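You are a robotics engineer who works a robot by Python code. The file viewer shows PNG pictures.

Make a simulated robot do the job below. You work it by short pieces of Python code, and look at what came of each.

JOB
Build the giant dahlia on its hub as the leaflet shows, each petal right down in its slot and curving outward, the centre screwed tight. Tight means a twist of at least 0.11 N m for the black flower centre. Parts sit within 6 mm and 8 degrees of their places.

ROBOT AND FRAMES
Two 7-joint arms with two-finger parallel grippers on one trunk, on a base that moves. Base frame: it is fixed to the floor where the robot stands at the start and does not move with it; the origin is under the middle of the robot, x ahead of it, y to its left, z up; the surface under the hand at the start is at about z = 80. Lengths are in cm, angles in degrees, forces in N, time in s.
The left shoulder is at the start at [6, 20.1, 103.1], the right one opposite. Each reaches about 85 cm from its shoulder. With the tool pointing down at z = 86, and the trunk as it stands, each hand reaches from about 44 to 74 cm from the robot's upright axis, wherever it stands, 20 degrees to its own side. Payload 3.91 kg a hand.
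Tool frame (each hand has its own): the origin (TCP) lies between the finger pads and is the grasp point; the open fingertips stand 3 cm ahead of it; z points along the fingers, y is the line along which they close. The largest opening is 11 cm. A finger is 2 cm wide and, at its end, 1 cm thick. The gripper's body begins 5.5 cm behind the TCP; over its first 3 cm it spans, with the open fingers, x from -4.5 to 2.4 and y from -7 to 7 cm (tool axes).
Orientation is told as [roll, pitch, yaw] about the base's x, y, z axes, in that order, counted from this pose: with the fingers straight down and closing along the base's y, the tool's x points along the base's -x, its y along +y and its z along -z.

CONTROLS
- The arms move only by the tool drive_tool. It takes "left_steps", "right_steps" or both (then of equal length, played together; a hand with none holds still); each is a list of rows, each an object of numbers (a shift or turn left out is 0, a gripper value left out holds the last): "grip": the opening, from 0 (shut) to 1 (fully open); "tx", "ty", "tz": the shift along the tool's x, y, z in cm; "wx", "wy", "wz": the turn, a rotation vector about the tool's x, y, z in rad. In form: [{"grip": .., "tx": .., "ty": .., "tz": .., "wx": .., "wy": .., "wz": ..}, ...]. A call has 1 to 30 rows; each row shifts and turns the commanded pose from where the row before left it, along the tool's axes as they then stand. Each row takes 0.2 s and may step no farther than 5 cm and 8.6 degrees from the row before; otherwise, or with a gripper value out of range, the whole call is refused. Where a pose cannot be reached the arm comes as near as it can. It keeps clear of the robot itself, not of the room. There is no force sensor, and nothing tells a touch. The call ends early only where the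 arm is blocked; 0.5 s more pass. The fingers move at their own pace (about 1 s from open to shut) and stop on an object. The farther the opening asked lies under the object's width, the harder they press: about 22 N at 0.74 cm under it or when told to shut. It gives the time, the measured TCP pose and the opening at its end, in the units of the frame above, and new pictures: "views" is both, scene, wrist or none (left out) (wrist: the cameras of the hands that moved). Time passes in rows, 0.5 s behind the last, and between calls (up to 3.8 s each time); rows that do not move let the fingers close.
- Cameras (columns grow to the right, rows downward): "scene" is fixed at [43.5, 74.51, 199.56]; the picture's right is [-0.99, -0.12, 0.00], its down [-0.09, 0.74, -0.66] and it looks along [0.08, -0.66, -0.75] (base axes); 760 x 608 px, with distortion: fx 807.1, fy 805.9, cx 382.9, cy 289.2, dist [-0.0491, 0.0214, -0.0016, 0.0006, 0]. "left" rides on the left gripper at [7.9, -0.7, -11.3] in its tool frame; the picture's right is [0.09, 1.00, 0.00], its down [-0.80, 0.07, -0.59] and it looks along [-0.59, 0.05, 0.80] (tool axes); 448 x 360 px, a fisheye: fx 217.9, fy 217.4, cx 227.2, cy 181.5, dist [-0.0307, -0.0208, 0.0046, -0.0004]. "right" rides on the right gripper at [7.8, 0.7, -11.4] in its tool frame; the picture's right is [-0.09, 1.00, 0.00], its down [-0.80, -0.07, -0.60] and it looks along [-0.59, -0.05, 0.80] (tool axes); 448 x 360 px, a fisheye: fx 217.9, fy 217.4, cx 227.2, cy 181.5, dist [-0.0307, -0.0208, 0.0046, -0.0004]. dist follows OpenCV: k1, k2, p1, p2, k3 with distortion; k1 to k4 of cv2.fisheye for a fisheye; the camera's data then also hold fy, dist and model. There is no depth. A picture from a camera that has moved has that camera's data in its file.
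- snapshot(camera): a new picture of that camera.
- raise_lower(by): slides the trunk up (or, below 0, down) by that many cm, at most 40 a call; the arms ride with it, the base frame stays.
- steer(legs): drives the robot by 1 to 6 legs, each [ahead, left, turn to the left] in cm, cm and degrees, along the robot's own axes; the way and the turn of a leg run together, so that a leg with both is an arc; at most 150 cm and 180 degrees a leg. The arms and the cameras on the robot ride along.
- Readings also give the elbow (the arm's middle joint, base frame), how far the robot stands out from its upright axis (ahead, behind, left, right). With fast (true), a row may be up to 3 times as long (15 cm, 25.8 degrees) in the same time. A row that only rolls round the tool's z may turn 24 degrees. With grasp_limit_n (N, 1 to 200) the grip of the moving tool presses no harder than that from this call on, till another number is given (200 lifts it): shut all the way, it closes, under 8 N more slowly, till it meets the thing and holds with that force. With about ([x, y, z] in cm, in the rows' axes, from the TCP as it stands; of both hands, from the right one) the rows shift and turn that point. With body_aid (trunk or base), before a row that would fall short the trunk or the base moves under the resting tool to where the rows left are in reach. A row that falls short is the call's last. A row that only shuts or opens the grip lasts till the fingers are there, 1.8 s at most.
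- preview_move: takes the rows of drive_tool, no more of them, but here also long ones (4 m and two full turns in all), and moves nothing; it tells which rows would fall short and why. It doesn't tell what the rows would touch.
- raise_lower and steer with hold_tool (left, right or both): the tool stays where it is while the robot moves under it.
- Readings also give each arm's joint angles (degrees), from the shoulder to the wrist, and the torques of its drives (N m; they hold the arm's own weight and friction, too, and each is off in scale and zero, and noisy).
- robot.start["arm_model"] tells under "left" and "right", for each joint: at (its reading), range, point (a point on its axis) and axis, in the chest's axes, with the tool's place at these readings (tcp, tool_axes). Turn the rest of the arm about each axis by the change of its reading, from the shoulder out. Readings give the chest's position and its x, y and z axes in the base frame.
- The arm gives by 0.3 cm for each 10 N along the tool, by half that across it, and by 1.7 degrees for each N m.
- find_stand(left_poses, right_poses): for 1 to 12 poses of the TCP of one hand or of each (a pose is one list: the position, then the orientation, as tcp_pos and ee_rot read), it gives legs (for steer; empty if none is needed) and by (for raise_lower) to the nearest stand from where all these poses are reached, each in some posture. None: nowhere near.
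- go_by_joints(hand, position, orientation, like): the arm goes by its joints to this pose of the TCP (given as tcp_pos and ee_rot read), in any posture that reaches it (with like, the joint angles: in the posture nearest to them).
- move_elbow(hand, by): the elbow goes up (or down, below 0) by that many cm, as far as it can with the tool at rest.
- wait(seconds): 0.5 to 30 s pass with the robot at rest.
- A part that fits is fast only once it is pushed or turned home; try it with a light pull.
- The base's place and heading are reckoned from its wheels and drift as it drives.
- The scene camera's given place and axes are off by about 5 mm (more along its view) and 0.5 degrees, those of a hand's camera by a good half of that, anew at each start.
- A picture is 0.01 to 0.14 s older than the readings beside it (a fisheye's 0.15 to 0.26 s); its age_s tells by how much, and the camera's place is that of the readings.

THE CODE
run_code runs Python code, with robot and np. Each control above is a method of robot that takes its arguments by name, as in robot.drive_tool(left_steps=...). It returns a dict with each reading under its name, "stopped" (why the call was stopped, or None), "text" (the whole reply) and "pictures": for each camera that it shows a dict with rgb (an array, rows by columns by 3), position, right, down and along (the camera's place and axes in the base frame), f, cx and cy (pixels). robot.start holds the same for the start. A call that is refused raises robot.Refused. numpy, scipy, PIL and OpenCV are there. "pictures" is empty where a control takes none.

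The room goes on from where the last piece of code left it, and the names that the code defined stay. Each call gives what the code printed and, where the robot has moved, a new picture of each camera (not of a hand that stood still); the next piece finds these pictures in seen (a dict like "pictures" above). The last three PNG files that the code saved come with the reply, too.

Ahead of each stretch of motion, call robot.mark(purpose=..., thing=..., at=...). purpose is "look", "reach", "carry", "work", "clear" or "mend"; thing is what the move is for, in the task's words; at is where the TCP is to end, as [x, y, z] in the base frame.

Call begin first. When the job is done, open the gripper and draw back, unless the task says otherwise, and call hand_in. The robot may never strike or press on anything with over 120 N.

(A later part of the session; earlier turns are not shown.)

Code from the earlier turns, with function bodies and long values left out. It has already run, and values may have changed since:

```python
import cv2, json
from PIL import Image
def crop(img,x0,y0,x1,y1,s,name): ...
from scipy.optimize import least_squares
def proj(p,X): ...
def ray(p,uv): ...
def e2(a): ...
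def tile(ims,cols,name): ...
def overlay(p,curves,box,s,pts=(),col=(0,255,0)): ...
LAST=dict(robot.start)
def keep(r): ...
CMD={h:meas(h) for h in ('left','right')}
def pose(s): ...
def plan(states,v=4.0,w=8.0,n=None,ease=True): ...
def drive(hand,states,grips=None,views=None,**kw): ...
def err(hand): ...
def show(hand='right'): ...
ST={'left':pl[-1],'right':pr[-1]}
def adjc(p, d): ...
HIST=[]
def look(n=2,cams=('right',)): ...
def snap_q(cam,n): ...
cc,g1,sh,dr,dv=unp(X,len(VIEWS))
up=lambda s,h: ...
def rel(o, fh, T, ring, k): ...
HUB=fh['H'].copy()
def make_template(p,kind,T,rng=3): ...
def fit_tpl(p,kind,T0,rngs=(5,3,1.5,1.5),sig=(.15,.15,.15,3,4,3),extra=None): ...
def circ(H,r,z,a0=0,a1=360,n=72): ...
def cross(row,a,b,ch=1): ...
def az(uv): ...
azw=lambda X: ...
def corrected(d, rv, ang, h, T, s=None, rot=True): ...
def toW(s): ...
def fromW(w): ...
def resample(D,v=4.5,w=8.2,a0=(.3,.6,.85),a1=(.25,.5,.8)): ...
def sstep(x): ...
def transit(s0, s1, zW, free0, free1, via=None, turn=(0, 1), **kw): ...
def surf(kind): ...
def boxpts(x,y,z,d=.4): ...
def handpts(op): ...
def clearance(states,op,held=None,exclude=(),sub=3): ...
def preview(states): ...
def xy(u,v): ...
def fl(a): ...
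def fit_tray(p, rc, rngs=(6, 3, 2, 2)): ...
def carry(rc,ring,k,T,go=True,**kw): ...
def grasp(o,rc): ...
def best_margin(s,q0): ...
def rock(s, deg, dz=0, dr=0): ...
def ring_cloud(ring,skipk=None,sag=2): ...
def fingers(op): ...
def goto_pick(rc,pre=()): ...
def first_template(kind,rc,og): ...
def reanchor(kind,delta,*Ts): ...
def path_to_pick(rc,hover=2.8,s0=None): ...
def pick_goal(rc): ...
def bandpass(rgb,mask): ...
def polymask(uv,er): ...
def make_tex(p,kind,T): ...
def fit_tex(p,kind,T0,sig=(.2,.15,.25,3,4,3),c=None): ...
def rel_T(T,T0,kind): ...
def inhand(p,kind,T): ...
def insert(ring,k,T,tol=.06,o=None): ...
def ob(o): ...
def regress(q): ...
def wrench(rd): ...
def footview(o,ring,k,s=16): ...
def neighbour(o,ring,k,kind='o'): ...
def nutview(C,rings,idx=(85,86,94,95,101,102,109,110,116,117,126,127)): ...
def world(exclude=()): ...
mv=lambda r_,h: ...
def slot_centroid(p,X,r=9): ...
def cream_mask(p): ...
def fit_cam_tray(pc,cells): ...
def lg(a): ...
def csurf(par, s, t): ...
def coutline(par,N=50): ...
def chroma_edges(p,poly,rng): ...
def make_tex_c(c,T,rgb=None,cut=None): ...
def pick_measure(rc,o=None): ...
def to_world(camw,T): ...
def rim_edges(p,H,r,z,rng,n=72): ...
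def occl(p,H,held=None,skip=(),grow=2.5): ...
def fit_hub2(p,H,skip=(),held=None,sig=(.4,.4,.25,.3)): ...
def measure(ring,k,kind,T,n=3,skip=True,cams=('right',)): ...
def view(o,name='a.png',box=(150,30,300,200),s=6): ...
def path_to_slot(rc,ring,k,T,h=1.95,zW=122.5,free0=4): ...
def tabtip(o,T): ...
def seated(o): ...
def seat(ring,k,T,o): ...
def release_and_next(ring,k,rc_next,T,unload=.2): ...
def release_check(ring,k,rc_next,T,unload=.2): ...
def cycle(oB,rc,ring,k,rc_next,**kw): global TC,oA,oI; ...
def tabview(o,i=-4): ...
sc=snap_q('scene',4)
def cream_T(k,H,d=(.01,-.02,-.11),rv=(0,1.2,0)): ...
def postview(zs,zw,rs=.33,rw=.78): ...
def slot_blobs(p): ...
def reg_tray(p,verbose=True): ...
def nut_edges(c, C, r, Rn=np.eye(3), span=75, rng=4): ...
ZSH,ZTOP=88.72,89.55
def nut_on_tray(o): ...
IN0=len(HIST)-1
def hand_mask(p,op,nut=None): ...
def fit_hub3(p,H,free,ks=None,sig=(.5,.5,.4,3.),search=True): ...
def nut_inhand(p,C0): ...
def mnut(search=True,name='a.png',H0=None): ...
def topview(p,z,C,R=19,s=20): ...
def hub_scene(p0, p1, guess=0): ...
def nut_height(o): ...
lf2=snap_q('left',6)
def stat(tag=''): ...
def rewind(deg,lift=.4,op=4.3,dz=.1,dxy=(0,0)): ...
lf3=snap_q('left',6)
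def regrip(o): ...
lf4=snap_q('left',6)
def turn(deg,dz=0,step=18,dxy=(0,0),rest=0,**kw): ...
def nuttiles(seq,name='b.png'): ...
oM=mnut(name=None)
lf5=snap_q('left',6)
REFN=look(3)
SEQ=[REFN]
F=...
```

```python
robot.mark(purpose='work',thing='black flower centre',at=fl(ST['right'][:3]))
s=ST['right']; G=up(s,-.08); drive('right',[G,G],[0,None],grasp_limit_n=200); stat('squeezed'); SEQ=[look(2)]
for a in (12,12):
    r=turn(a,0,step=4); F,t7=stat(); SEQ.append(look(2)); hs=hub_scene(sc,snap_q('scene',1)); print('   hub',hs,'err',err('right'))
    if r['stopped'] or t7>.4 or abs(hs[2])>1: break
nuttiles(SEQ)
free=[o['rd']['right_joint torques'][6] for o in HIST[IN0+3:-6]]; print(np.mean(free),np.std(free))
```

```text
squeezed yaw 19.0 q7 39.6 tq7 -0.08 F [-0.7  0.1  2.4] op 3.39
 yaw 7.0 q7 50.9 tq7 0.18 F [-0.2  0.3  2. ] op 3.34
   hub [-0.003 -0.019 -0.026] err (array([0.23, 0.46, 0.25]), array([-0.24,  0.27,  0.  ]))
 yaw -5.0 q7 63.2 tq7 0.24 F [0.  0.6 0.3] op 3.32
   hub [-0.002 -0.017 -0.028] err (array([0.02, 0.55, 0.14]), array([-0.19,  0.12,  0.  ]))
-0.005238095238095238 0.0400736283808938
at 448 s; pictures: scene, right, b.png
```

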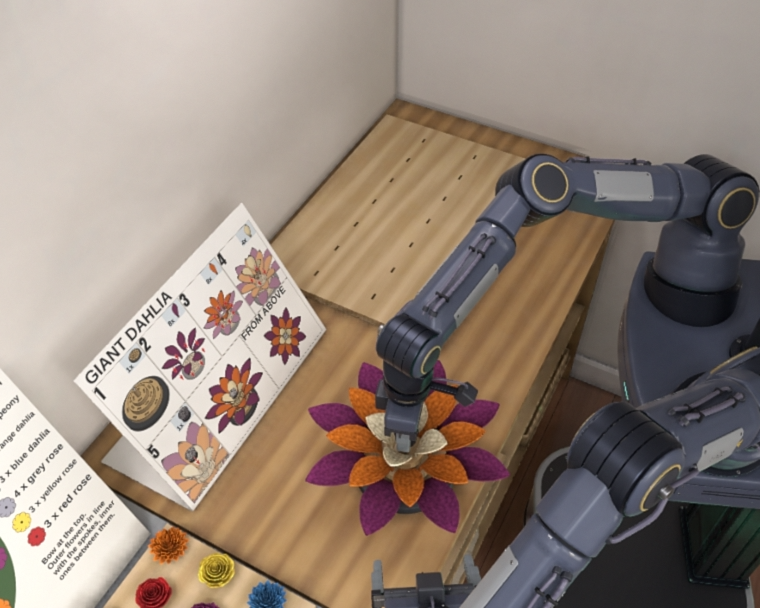

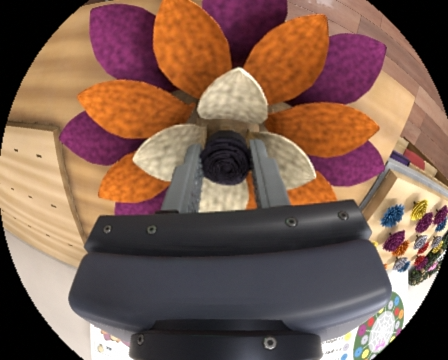

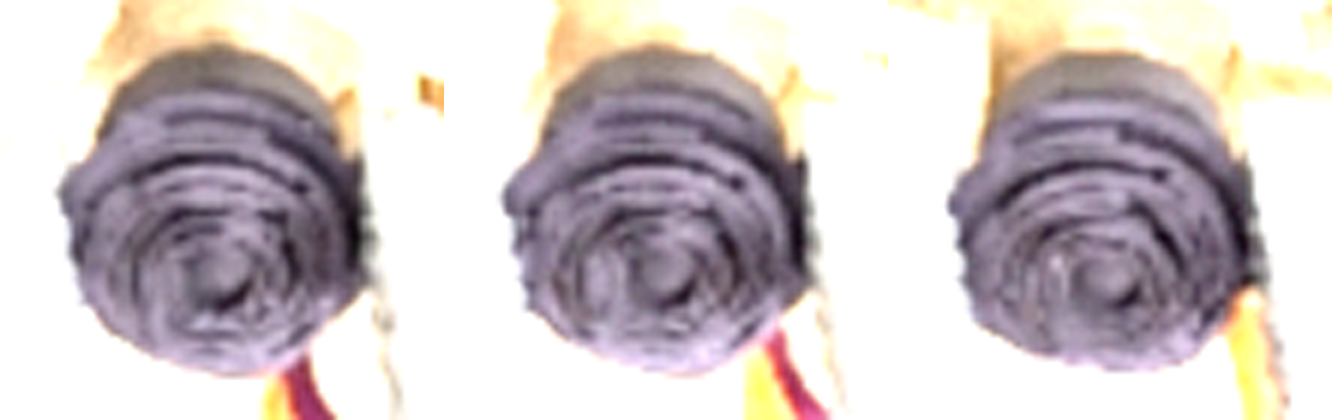

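```python
s=ST['right']; E=np.array([38.,-7,106,0,0,5])
pts=[up(s,.1),up(s,.1)]+plan([up(s,.1),up(s,2.5),up(s,6)+[-.5,-.7,0,0,0,0],(up(s,13)+E)/2+[0,0,-1.5,0,0,0],E],v=3.8)
gr=[4.4/11]+[None]*(len(pts)); gr[5]=1.
print(len(pts),clearance(pts,4.4),preview(pts)); print(np.array(pts)[:7].round(1))
robot.mark(purpose='clear',thing='black flower centre',at=fl(E[:3]))
drive('right',pts+[pts[-1]],gr); show()
oF=look(4); scF=snap_q('scene',6); lfF=snap_q('left',6); print(hub_scene(sc,scF))
crop(scF['rgb'],295,350,520,545,5,'a.png'); crop(oF['right']['rgb'],170,60,400,230,5,'b.png')
Image.fromarray(cv2.resize(lfF['rgb'][60:170,120:330][::-1,::-1].copy(),None,fx=6,fy=6,interpolation=cv2.INTER_CUBIC)).save('c.png')
```

```text
10 {'hand-hub(2, -2)': (0.1, 1.0), 'hand-hub(2, 2)': (0.3, 0.0), 'hand-post': (1.5, 1.0), 'hand-hub(2, 4)': (3.4, 2.3)} every row is in reach
[[ 48.6   7.5  92.4   0.    0.   -5. ]
 [ 48.6   7.5  92.4   0.    0.   -5. ]
 [ 48.6   7.5  94.6   0.    0.   -5. ]
 [ 48.2   6.9  98.1   0.    0.   -5. ]
 [ 46.8   5.  100.9   0.    0.   -3.9]
 [ 45.    2.6 102.9   0.    0.   -1.9]
 [ 43.   -0.1 104.3   0.    0.    0.3]]
t 450.0 err [0.1  0.42 0.05] [ 0.01 -0.1  -0.2 ] open 11.0 q [-7.1, 47.4, 46.7, 91.3, -47.3, 77.1, 64.3] tq [-4.76, -13.62, 4.96, -3.5, 0.15, 0.18, -0.07] chest [-3.73, -10.28, 111.01]
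[-0.005 -0.015 -0.033]
at 450 s; pictures: scene, right, a.png, b.png, c.png
```

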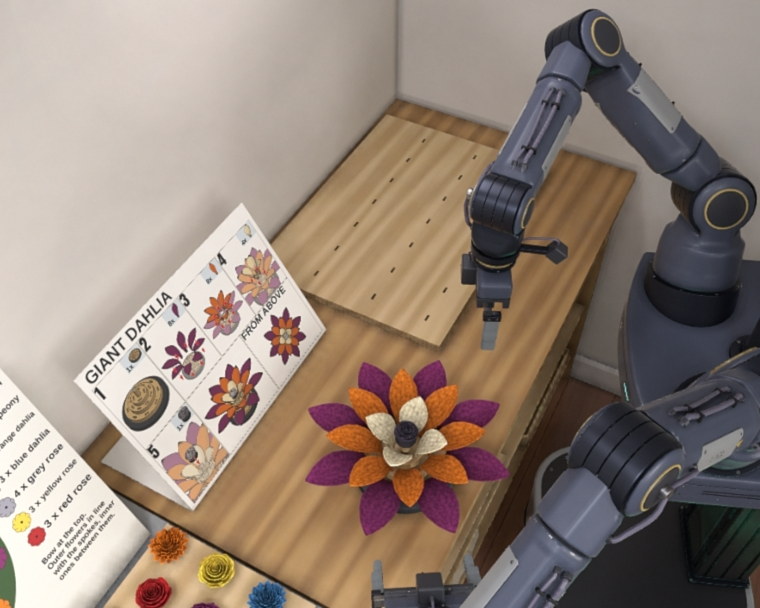

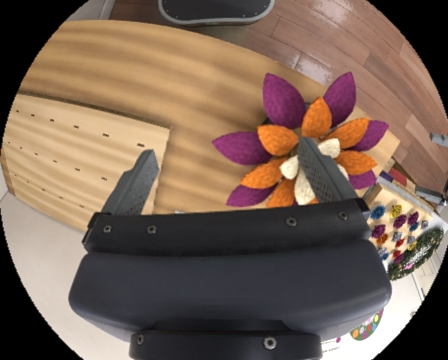

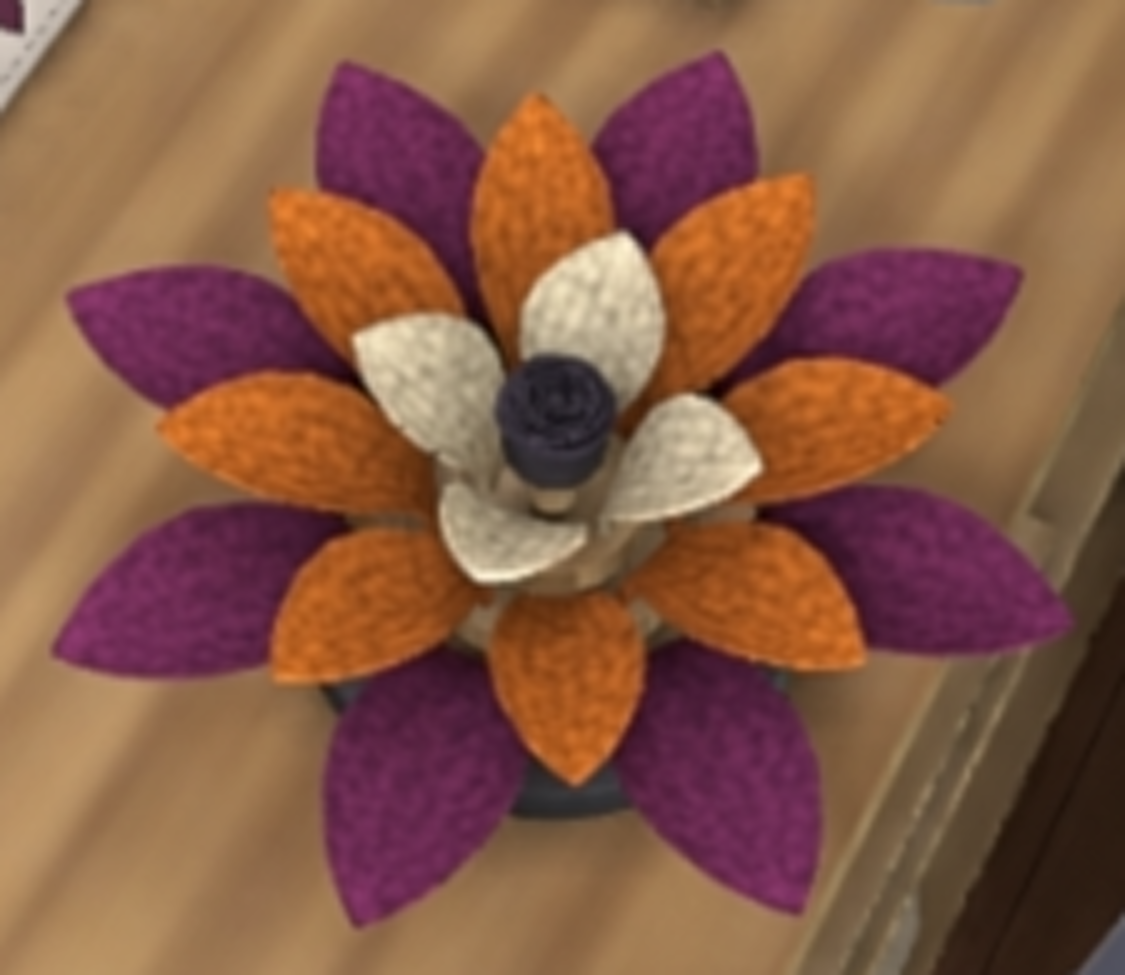

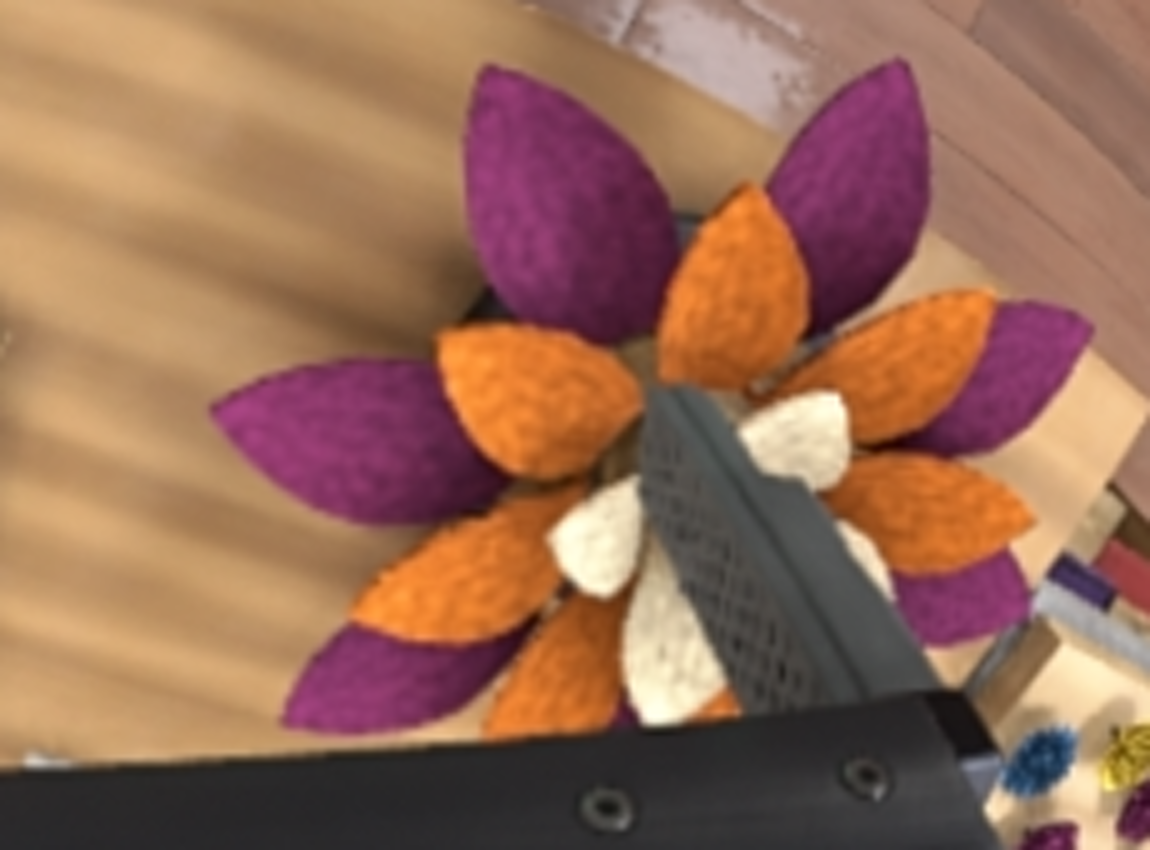

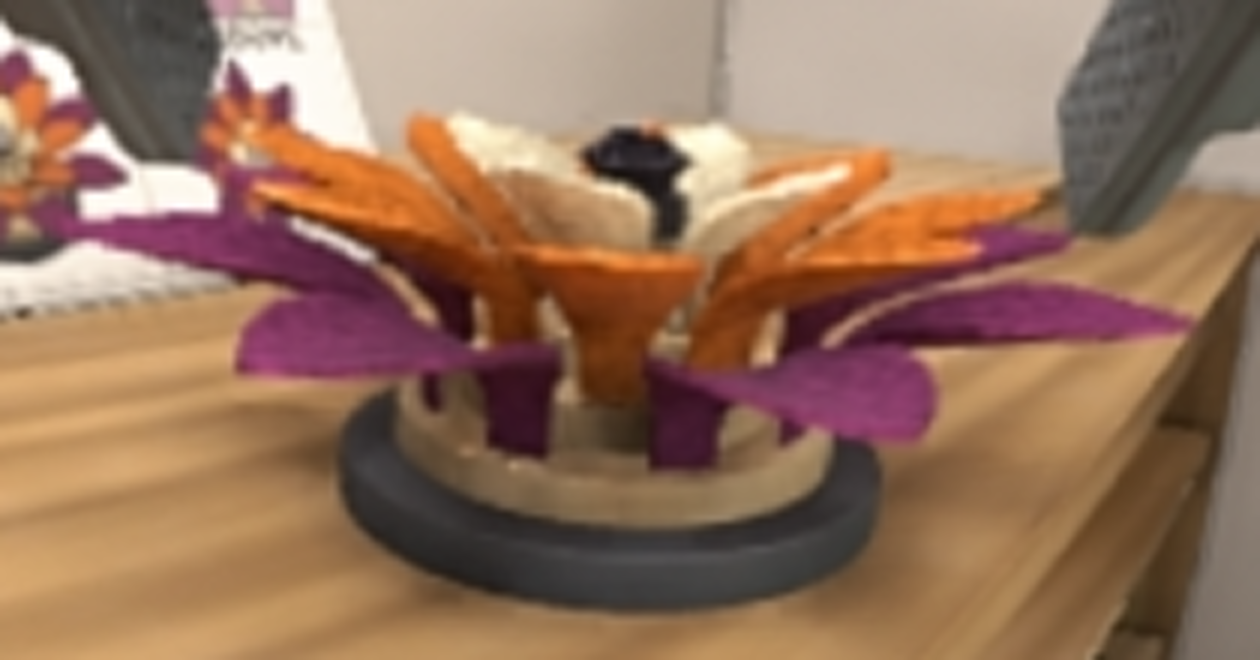

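```python
c=adjc(scF,cc['scene'])
tips={0:[(343,62),(720,52),(1022,270),(1072,625),(802,912),(358,927),(53,653),(68,297)],1:[(538,93),(812,175),(952,407),(864,664),(575,786),(273,681),(157,428),(271,190)],2:[(626,232),(762,467),(486,583),(355,337)]}
for ring,tp in tips.items():
    uv=(np.array(tp)+.5)/5-.5+[295,350]; z0=[89,90.6,91.5][ring]; D=ray(c,uv); X=c['position']+D*((z0-c['position'][2])/D[:,2])[:,None]
    an=np.degrees(np.arctan2(X[:,1]-HUB[1],X[:,0]-HUB[0])); off=.5*(ring==1); k=np.round((an-HUB[2])/45-off)+off
    M=lambda x:np.array([np.r_[HUB[:2]+x[:2],z0]+e2(HUB[2]+x[3]+45*q)*x[2] for q in k])
    f=least_squares(lambda x:(proj(c,M(x))-uv).ravel(),[0,0,10,0]); print(ring,k,f.x.round(2),'worst px',np.abs(f.fun).max().round(2),'= cm',(np.abs(f.fun).max()*130/807).round(2))
Image.fromarray(overlay(c,[circ(HUB,1.62,ZSH-.08),circ(HUB,1.85,ZSH+2.22)],(380,410,432,462),16)).save('a.png')
print(LAST['left_opening'],LAST['right_opening'],ST)
```

```text
0 [-1. -2. -3.  4.  3.  2.  1.  0.] [-0.13  0.45 16.79 -0.05] worst px 0.37 = cm 0.06
1 [-1.5 -2.5 -3.5  3.5  2.5  1.5  0.5 -0.5] [-0.08  0.04 12.47 -0.11] worst px 0.4 = cm 0.06
2 [-2.  4.  2.  0.] [-0.13  0.02  6.7   0.52] worst px 0.44 = cm 0.07
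11.02 11.0 {'left': array([ 44.105,  32.612,  96.   ,   0.   , -55.   , -80.   ]), 'right': array([ 38.,  -7., 106.,   0.,   0.,   5.])}
at 450 s; pictures: a.png
```

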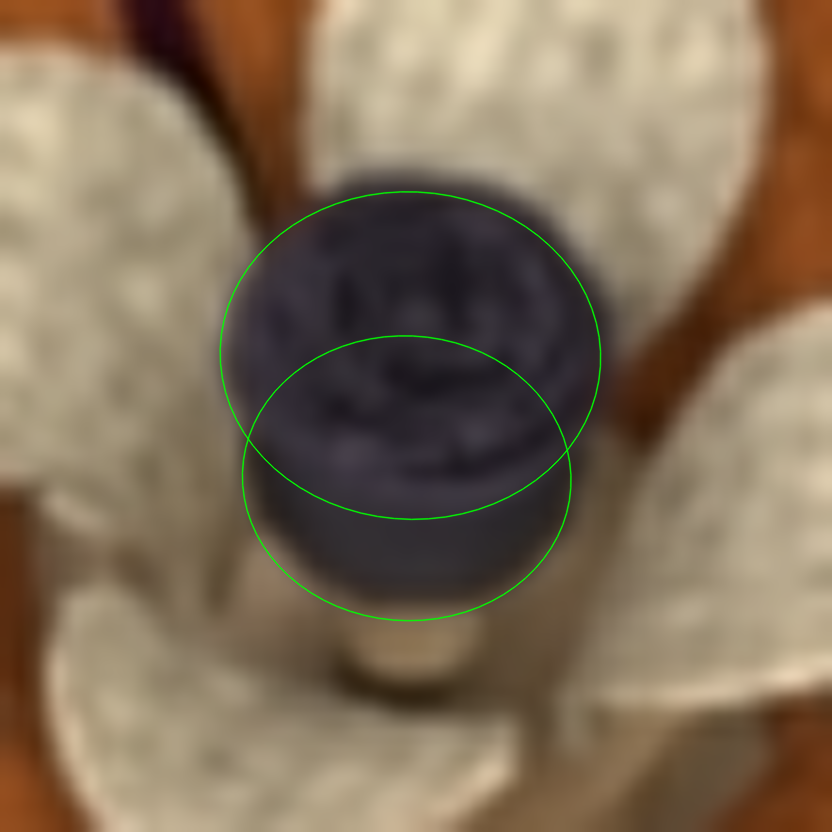

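Request:
hand_in()

```text
Handed in.
```

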